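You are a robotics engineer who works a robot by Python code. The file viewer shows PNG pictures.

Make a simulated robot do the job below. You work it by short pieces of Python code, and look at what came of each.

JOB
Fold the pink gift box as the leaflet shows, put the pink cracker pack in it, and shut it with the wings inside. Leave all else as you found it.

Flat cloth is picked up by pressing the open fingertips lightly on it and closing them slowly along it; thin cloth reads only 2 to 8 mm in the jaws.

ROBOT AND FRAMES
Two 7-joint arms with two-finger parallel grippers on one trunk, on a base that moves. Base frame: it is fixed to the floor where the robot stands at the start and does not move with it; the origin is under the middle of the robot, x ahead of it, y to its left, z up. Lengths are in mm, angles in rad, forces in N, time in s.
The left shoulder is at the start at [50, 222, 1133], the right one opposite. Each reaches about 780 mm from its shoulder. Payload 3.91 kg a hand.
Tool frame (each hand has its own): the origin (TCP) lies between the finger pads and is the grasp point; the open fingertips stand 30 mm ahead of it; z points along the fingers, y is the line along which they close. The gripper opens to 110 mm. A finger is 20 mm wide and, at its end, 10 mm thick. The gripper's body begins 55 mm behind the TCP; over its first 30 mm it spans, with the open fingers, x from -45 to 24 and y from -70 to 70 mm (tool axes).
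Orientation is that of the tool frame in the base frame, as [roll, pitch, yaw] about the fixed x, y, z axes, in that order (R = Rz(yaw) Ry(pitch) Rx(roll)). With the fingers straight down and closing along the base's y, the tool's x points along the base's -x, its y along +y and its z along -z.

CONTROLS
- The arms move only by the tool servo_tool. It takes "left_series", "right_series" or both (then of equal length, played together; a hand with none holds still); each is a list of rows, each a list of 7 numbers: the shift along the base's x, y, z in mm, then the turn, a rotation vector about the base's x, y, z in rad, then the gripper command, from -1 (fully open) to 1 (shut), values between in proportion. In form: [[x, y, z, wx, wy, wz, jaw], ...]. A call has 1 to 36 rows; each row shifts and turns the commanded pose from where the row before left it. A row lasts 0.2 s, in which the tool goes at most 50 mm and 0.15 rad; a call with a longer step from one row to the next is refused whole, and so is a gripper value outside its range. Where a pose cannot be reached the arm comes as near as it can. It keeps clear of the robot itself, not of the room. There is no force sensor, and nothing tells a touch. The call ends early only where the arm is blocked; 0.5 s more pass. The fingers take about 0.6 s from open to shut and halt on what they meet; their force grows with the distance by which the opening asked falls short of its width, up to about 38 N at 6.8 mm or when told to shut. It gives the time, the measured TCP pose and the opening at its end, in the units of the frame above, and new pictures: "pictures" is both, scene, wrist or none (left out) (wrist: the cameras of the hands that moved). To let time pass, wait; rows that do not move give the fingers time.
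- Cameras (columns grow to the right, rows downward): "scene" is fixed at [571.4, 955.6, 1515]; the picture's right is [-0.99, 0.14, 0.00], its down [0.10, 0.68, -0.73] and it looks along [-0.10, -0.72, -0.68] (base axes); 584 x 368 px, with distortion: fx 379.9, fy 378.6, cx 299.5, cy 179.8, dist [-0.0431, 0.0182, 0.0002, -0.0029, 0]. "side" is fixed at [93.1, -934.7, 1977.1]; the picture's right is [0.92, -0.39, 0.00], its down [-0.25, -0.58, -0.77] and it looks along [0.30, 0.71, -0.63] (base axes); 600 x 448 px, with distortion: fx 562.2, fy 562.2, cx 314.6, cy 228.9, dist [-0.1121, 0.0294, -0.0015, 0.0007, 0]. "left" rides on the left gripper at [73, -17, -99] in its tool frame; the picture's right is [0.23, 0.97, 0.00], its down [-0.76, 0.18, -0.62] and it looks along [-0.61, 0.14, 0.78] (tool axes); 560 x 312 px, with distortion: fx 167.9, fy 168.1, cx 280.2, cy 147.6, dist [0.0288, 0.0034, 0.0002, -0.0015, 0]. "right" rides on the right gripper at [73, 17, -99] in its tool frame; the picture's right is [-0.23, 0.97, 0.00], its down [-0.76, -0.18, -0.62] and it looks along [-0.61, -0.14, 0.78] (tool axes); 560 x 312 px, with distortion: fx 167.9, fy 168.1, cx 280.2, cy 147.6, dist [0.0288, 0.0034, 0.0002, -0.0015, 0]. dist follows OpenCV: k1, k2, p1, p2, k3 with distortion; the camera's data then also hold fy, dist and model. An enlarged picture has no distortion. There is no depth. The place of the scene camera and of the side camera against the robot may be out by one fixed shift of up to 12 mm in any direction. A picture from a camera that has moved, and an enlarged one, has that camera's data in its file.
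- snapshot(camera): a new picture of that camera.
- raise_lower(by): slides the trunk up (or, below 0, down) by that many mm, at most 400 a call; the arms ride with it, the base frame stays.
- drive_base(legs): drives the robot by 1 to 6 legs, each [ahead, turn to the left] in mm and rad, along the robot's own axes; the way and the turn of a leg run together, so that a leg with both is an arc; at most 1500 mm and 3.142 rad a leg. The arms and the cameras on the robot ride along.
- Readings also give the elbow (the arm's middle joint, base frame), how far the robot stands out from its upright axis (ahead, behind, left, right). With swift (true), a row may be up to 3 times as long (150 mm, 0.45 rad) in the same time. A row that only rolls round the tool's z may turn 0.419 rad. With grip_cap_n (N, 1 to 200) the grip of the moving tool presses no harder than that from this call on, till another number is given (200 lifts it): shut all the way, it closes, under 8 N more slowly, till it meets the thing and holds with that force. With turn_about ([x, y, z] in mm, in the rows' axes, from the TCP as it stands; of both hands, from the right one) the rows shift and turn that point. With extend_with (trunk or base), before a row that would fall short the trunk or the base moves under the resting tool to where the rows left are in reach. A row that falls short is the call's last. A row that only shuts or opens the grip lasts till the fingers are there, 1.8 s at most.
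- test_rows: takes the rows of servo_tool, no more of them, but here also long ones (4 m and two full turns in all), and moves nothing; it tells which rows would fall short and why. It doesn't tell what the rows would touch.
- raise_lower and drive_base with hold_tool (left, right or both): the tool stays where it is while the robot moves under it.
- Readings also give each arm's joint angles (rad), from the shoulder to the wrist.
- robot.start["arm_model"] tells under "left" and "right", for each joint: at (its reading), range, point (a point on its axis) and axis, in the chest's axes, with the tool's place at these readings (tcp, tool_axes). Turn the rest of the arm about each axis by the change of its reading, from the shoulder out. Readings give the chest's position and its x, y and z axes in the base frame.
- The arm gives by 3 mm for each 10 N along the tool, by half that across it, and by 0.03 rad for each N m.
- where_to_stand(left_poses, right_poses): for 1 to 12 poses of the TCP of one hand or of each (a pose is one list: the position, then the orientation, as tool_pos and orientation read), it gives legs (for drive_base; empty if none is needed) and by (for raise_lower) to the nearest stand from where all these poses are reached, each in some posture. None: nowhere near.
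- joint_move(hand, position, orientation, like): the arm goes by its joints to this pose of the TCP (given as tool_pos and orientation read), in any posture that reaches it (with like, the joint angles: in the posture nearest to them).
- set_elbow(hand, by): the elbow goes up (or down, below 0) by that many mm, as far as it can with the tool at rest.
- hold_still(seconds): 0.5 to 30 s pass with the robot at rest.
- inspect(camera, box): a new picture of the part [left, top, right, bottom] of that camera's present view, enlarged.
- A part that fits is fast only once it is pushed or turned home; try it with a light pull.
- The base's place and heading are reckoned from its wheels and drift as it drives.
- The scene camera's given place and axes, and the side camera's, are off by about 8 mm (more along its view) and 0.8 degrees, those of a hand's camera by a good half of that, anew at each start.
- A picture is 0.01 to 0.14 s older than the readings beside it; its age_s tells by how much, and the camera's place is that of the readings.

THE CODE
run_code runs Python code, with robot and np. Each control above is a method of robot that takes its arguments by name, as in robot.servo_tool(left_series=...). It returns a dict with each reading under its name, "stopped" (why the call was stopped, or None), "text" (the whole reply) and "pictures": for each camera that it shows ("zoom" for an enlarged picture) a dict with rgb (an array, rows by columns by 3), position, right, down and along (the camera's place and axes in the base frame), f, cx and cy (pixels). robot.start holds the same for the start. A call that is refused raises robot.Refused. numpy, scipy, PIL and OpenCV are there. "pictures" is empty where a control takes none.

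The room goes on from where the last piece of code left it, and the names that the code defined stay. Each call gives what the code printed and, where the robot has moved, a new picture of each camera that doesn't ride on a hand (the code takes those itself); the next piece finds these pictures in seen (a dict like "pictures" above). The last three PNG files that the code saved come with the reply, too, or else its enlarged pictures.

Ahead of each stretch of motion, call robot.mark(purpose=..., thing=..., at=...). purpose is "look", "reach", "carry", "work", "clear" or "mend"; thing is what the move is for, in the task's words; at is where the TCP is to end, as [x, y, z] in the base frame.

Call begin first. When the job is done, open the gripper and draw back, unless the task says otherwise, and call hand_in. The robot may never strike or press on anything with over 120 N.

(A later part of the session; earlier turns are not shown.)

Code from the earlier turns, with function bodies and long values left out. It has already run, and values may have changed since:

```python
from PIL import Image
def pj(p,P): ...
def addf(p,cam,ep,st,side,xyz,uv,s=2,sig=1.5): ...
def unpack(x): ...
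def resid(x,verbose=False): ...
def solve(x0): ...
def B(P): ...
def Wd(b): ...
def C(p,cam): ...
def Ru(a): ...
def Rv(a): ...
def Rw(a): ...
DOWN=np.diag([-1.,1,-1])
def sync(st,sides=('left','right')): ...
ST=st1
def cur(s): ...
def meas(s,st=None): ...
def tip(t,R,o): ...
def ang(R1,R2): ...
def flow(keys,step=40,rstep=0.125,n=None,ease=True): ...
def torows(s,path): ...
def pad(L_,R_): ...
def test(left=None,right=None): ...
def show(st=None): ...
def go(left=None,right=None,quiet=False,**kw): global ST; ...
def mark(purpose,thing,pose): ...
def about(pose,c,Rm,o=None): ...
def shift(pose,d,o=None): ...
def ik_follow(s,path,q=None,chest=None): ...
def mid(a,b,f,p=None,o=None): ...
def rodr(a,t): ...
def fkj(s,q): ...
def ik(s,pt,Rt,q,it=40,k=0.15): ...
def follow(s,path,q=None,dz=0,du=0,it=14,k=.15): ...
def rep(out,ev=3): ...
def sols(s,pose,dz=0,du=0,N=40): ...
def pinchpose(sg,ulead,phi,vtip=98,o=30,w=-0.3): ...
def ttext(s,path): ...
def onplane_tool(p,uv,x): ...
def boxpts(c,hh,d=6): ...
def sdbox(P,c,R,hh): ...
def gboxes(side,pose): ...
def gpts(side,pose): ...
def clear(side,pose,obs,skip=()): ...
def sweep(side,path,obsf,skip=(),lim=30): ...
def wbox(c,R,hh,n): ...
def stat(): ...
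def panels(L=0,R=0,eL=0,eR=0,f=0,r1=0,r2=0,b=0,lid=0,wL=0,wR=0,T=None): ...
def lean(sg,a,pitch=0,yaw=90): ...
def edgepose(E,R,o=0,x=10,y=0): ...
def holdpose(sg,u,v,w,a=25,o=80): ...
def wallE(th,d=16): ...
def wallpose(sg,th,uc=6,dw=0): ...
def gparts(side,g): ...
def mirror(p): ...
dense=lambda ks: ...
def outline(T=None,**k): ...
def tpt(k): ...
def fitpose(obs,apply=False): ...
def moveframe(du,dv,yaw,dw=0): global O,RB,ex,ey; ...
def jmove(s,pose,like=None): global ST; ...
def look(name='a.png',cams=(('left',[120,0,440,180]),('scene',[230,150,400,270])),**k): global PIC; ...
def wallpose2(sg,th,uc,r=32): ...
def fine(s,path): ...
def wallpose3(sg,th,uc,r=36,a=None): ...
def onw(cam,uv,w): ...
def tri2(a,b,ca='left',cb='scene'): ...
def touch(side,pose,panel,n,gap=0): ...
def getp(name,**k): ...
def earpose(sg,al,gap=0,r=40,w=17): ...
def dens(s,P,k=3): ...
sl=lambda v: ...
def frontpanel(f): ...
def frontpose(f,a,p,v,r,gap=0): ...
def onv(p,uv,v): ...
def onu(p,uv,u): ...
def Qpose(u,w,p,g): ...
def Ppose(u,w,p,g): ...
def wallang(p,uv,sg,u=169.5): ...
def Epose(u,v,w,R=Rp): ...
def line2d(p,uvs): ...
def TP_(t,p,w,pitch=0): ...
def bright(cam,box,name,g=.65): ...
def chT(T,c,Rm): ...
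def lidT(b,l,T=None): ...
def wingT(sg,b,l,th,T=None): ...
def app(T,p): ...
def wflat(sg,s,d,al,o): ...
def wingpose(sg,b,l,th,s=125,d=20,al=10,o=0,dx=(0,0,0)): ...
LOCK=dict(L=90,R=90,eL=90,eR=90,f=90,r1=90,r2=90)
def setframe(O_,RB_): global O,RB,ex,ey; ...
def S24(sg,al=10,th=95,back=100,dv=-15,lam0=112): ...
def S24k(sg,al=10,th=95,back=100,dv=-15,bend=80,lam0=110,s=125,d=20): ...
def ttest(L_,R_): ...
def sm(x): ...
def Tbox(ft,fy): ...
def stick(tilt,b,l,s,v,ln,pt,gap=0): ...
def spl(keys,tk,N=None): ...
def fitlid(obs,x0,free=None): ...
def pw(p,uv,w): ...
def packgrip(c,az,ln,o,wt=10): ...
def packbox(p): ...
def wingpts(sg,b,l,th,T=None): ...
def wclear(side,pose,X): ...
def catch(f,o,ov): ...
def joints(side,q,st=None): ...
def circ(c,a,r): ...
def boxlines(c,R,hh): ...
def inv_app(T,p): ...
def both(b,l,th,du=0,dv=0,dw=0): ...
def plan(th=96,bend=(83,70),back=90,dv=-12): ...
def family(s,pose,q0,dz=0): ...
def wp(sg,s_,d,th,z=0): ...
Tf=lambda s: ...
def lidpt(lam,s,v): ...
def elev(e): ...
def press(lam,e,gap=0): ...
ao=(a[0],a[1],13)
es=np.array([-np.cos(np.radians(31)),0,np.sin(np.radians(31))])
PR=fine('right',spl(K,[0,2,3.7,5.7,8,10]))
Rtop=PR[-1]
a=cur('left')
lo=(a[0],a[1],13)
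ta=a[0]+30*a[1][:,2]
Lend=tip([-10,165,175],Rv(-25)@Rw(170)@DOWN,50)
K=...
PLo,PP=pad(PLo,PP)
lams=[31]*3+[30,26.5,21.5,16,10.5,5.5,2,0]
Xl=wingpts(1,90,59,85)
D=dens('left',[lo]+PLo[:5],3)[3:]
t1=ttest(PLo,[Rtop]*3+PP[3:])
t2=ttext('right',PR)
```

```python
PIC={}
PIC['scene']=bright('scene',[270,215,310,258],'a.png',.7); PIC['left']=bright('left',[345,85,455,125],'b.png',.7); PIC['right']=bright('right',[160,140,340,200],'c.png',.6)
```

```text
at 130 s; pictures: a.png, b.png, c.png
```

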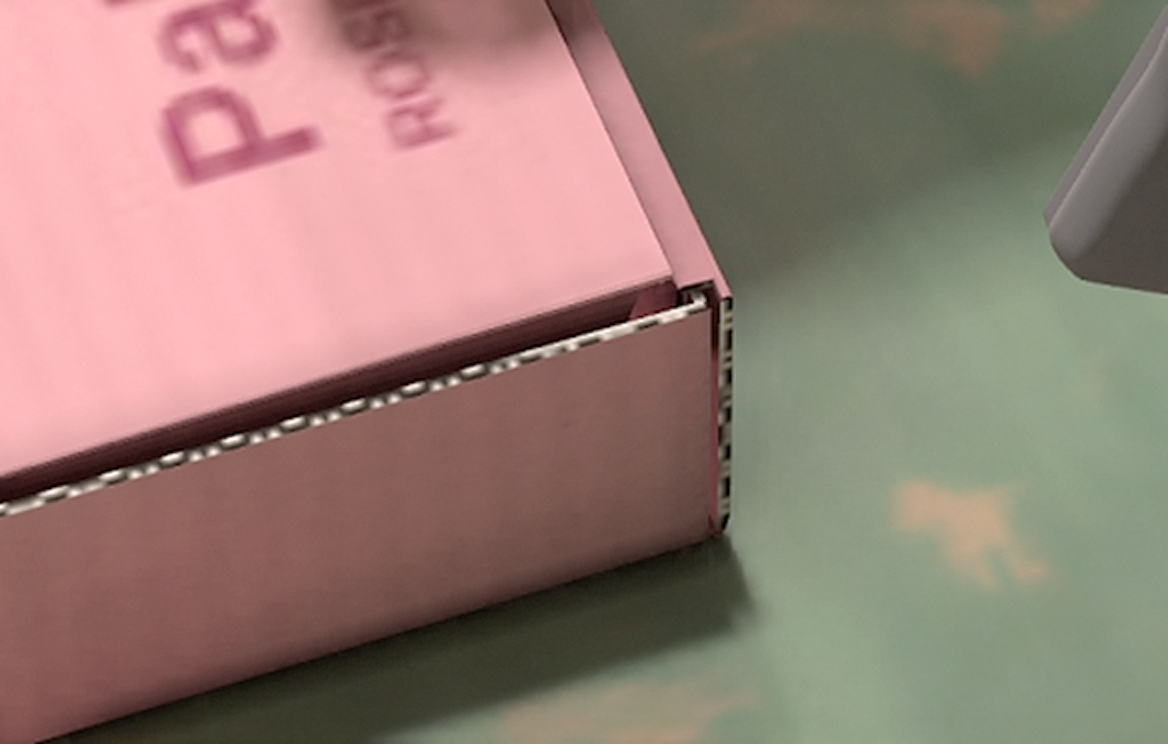

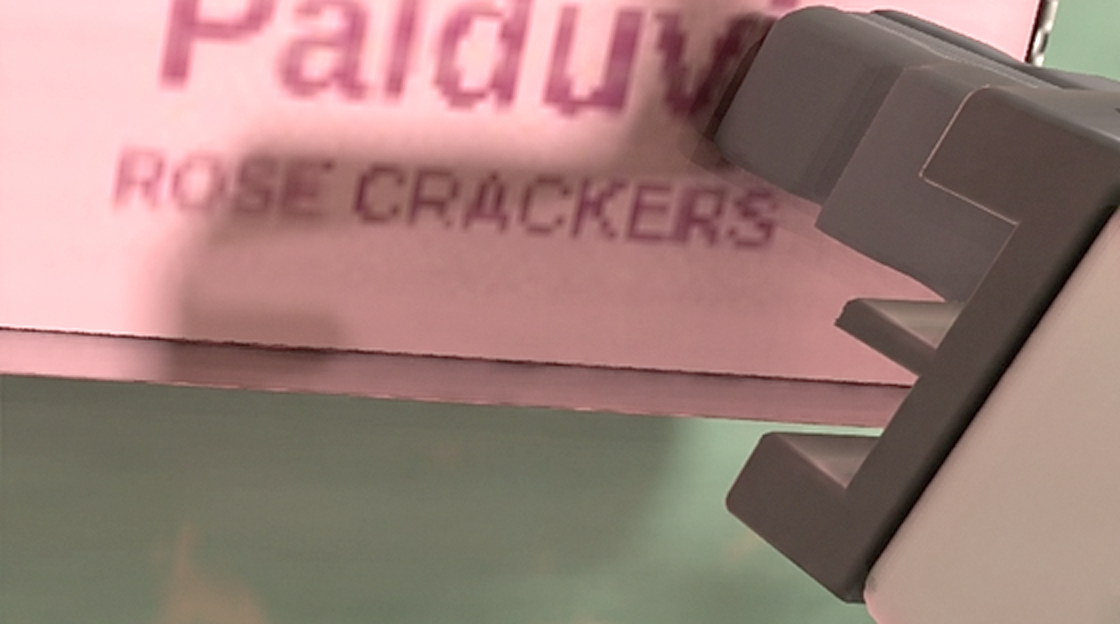

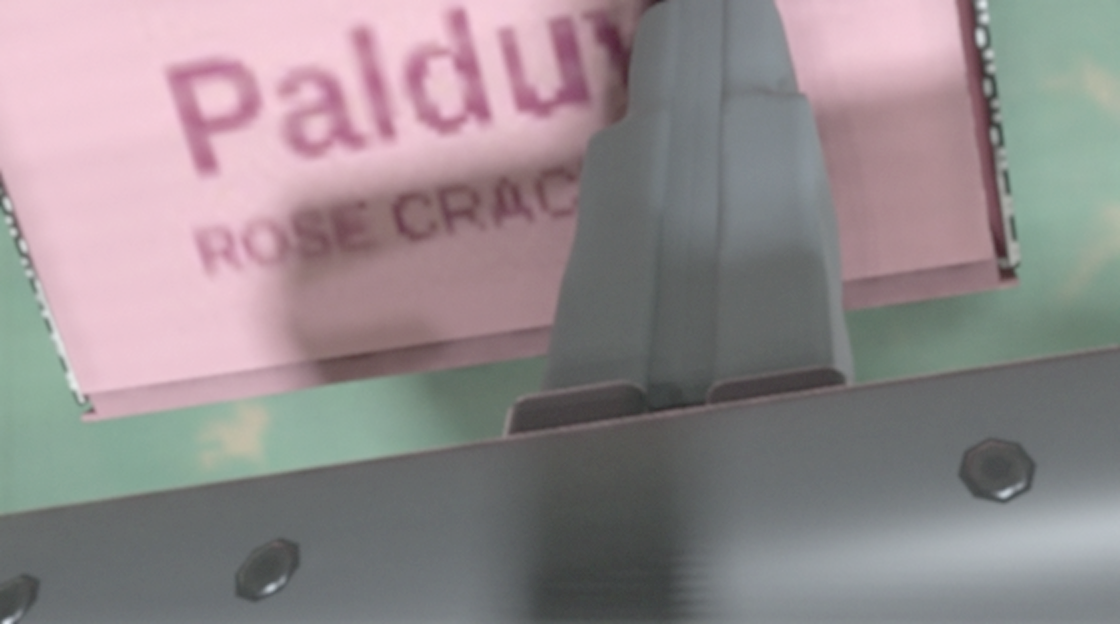

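```python
a=cur('right'); Rd=shift(a,[0,0,-1.8])
mark('work','lid of the gift box, press it home',Rd); go(right=[Rd,Rd],quiet=True)
z0=bright('scene',[270,215,310,258],'a.png',.7)
Rend=tip([-25,-105,185],elev(66),50)
P=fine('right',spl([Rd,shift(Rd,[-1,0,8]),shift(Rd,[-14,-8,45],10),shift(Rend,[12,12,-25],40),Rend],[0,1.3,3,5.3,7]))
sweep('right',P,stat()+gboxes('left',cur('left')),lim=60)
mark('clear','pink gift box',Rend); go(right=P)
z1=bright('scene',[270,215,310,258],'b.png',.7); z2=bright('scene',[195,170,315,280],'c.png',.8)
```

```text
right {'table': (54.9, 'r.tip', 'table', 0)}
left tip [-10.9 163.5 174.7] err [-1.  -1.4 -0.3] roterr(mrad) [-5.2 -1.8  3.2] open 50.5 q [2.4, 0.88, -2.19, 2.24, -1.57, 1.18, 1.12] elbow [-233.6  413.6  434.4]
right tip [ -24.5 -104.1  185.6] err [0.4 0.9 0.5] roterr(mrad) [-1.5 -2.1  0.6] open 50.0 q [1.98, 0.56, -1.65, 2.13, -1.62, 1.5, 1.56] elbow [-143.2 -391.1  398. ]
t 132.6 chest [-432.   -26.2  294.2] stopped None
at 133 s; pictures: scene, side, a.png, b.png, c.png
```

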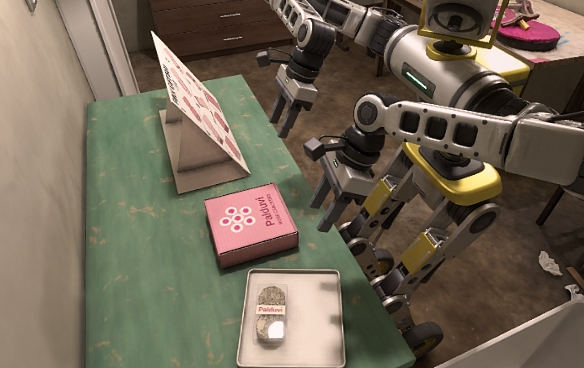

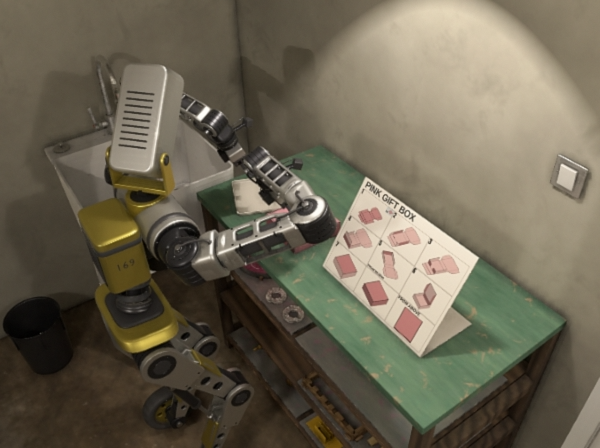

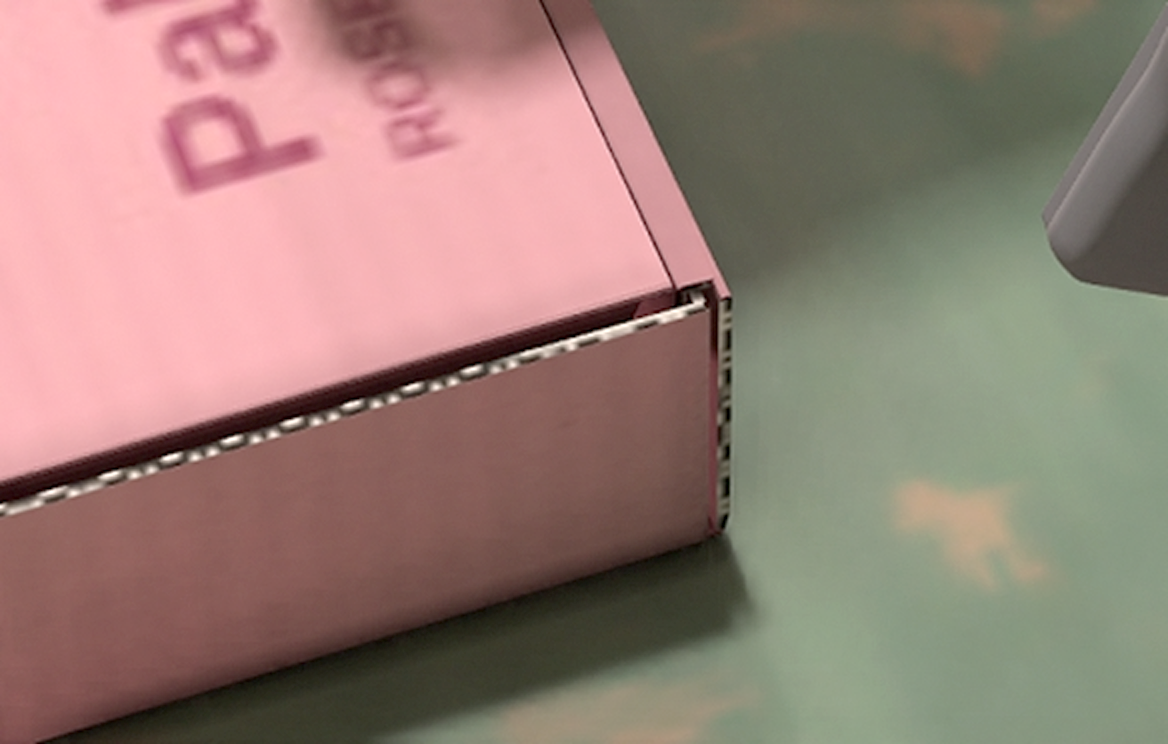

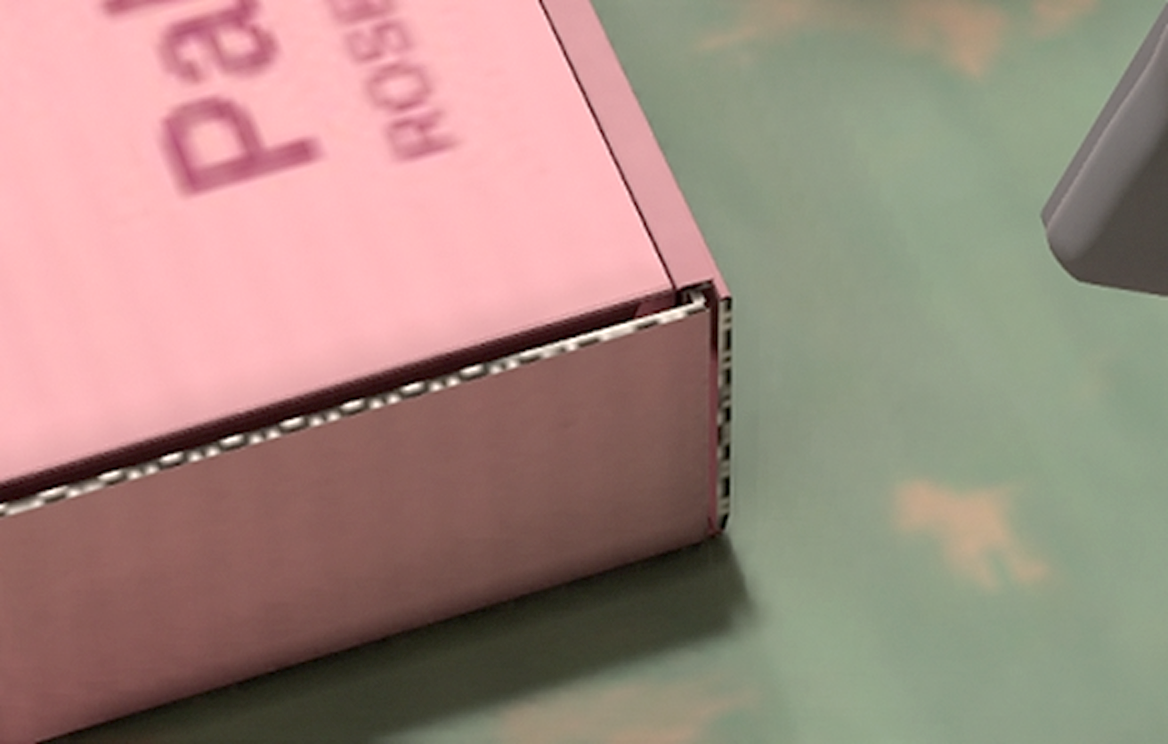

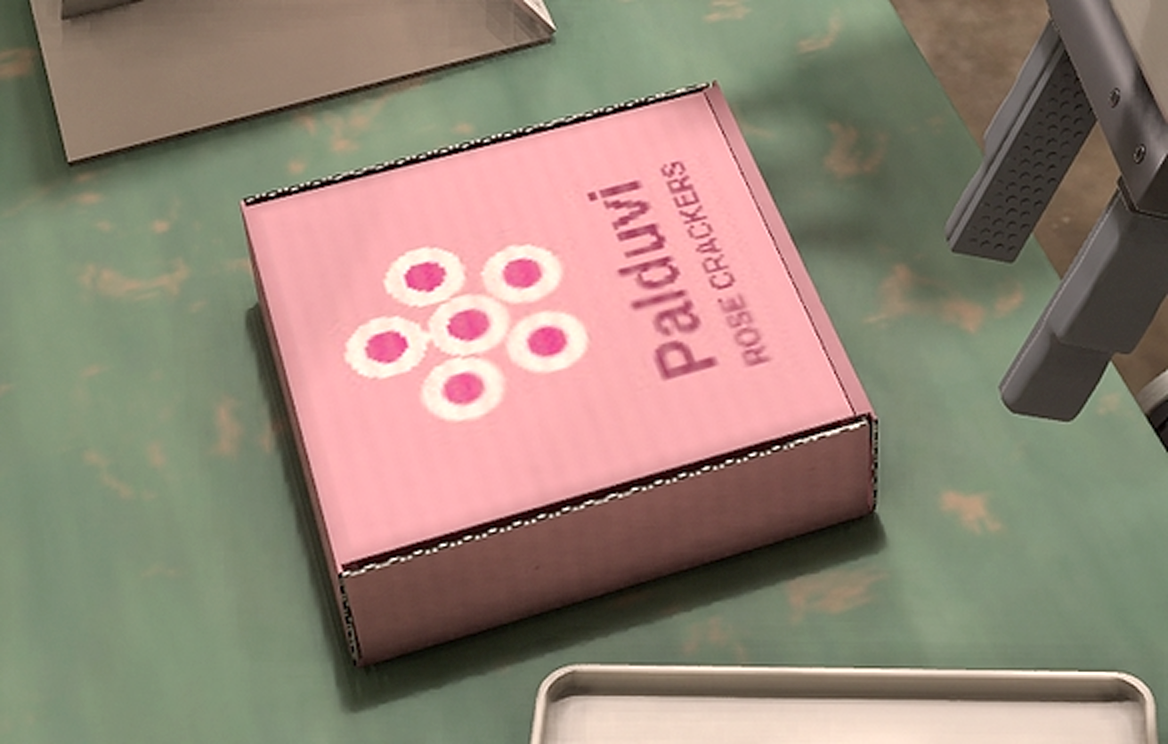

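```python
ST=robot.hold_still(seconds=5)
z3=bright('scene',[270,215,310,258],'a.png',.7)
s0_=robot.start['pictures']['scene']['rgb']; s1_=robot.snapshot(camera='scene')['pictures']['scene']['rgb']
Image.fromarray(np.hstack([s0_[:,70:420],s1_[:,70:420]])).resize((1400,736),Image.LANCZOS).save('b.png')
bright('right',[100,0,380,170],'c.png',.7); print(ST['left_opening'],ST['right_opening'])
```

```text
50.5 50.0
at 138 s; pictures: scene, side, a.png, b.png, c.png
```

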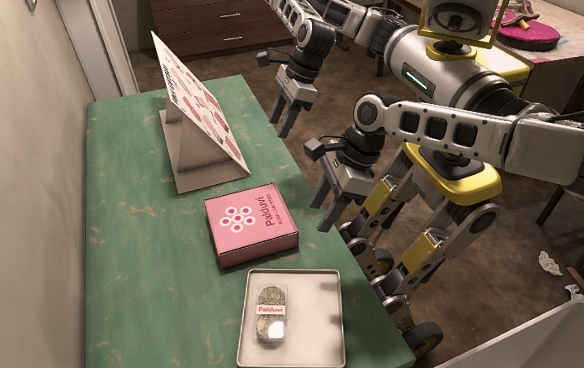

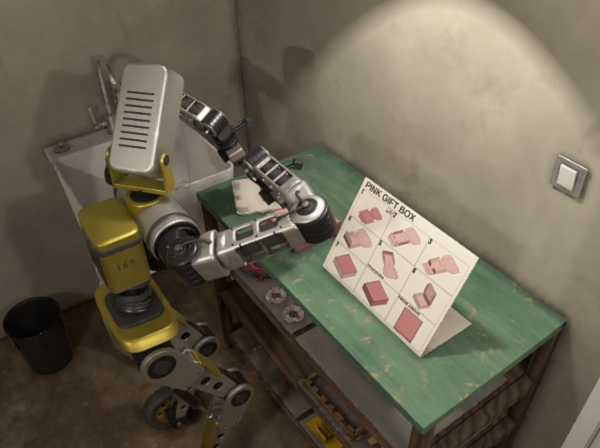

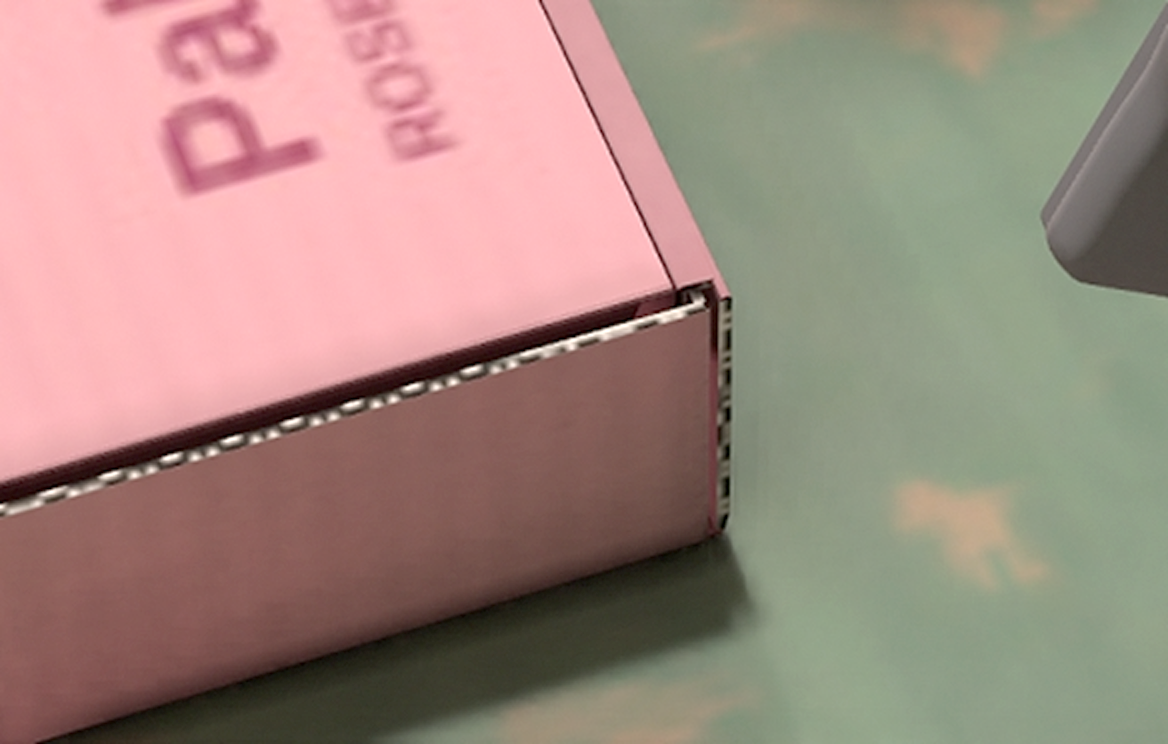

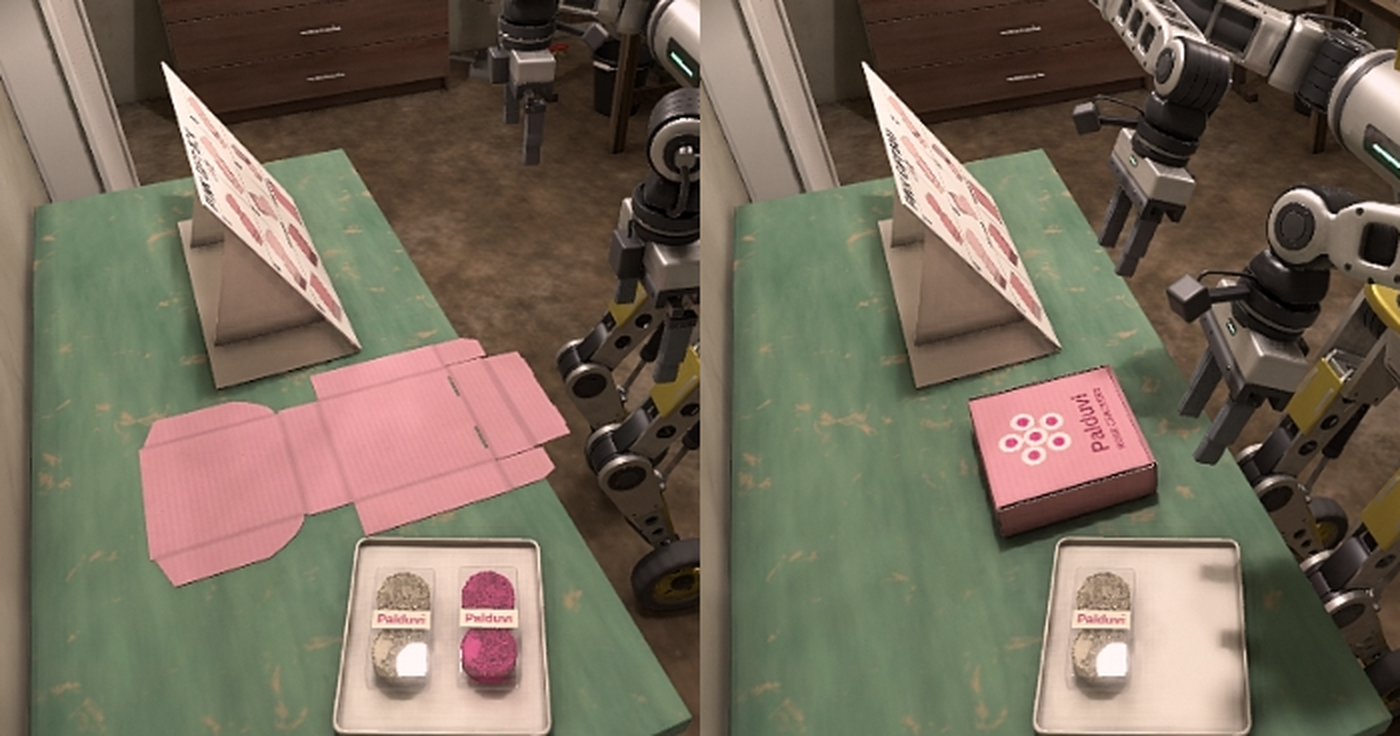

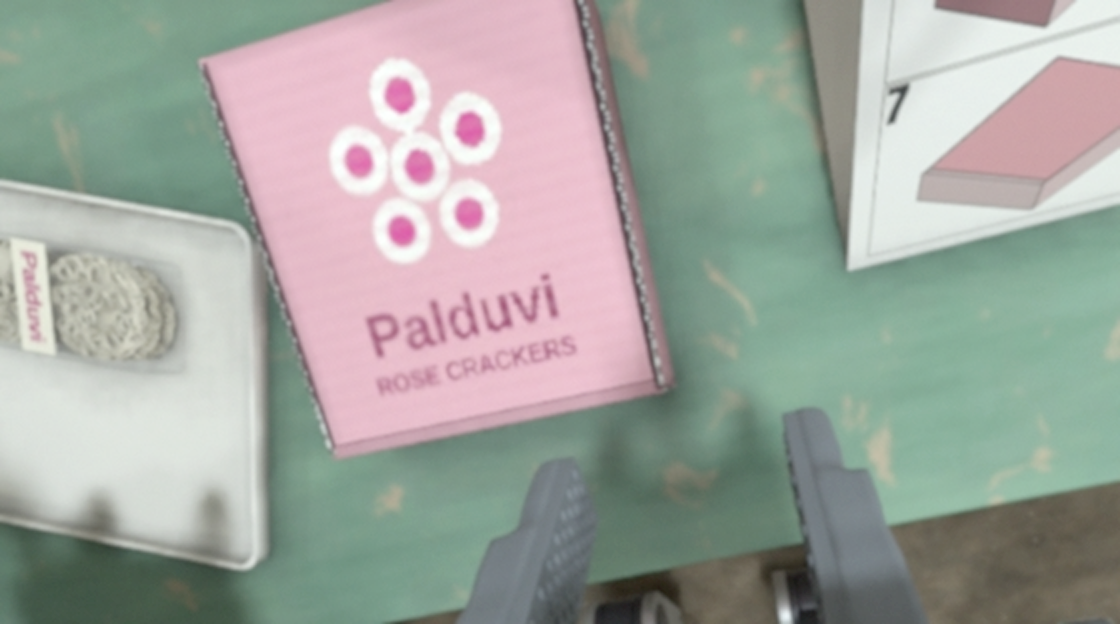

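Request:
hand_in()

```text
Handed in.
```

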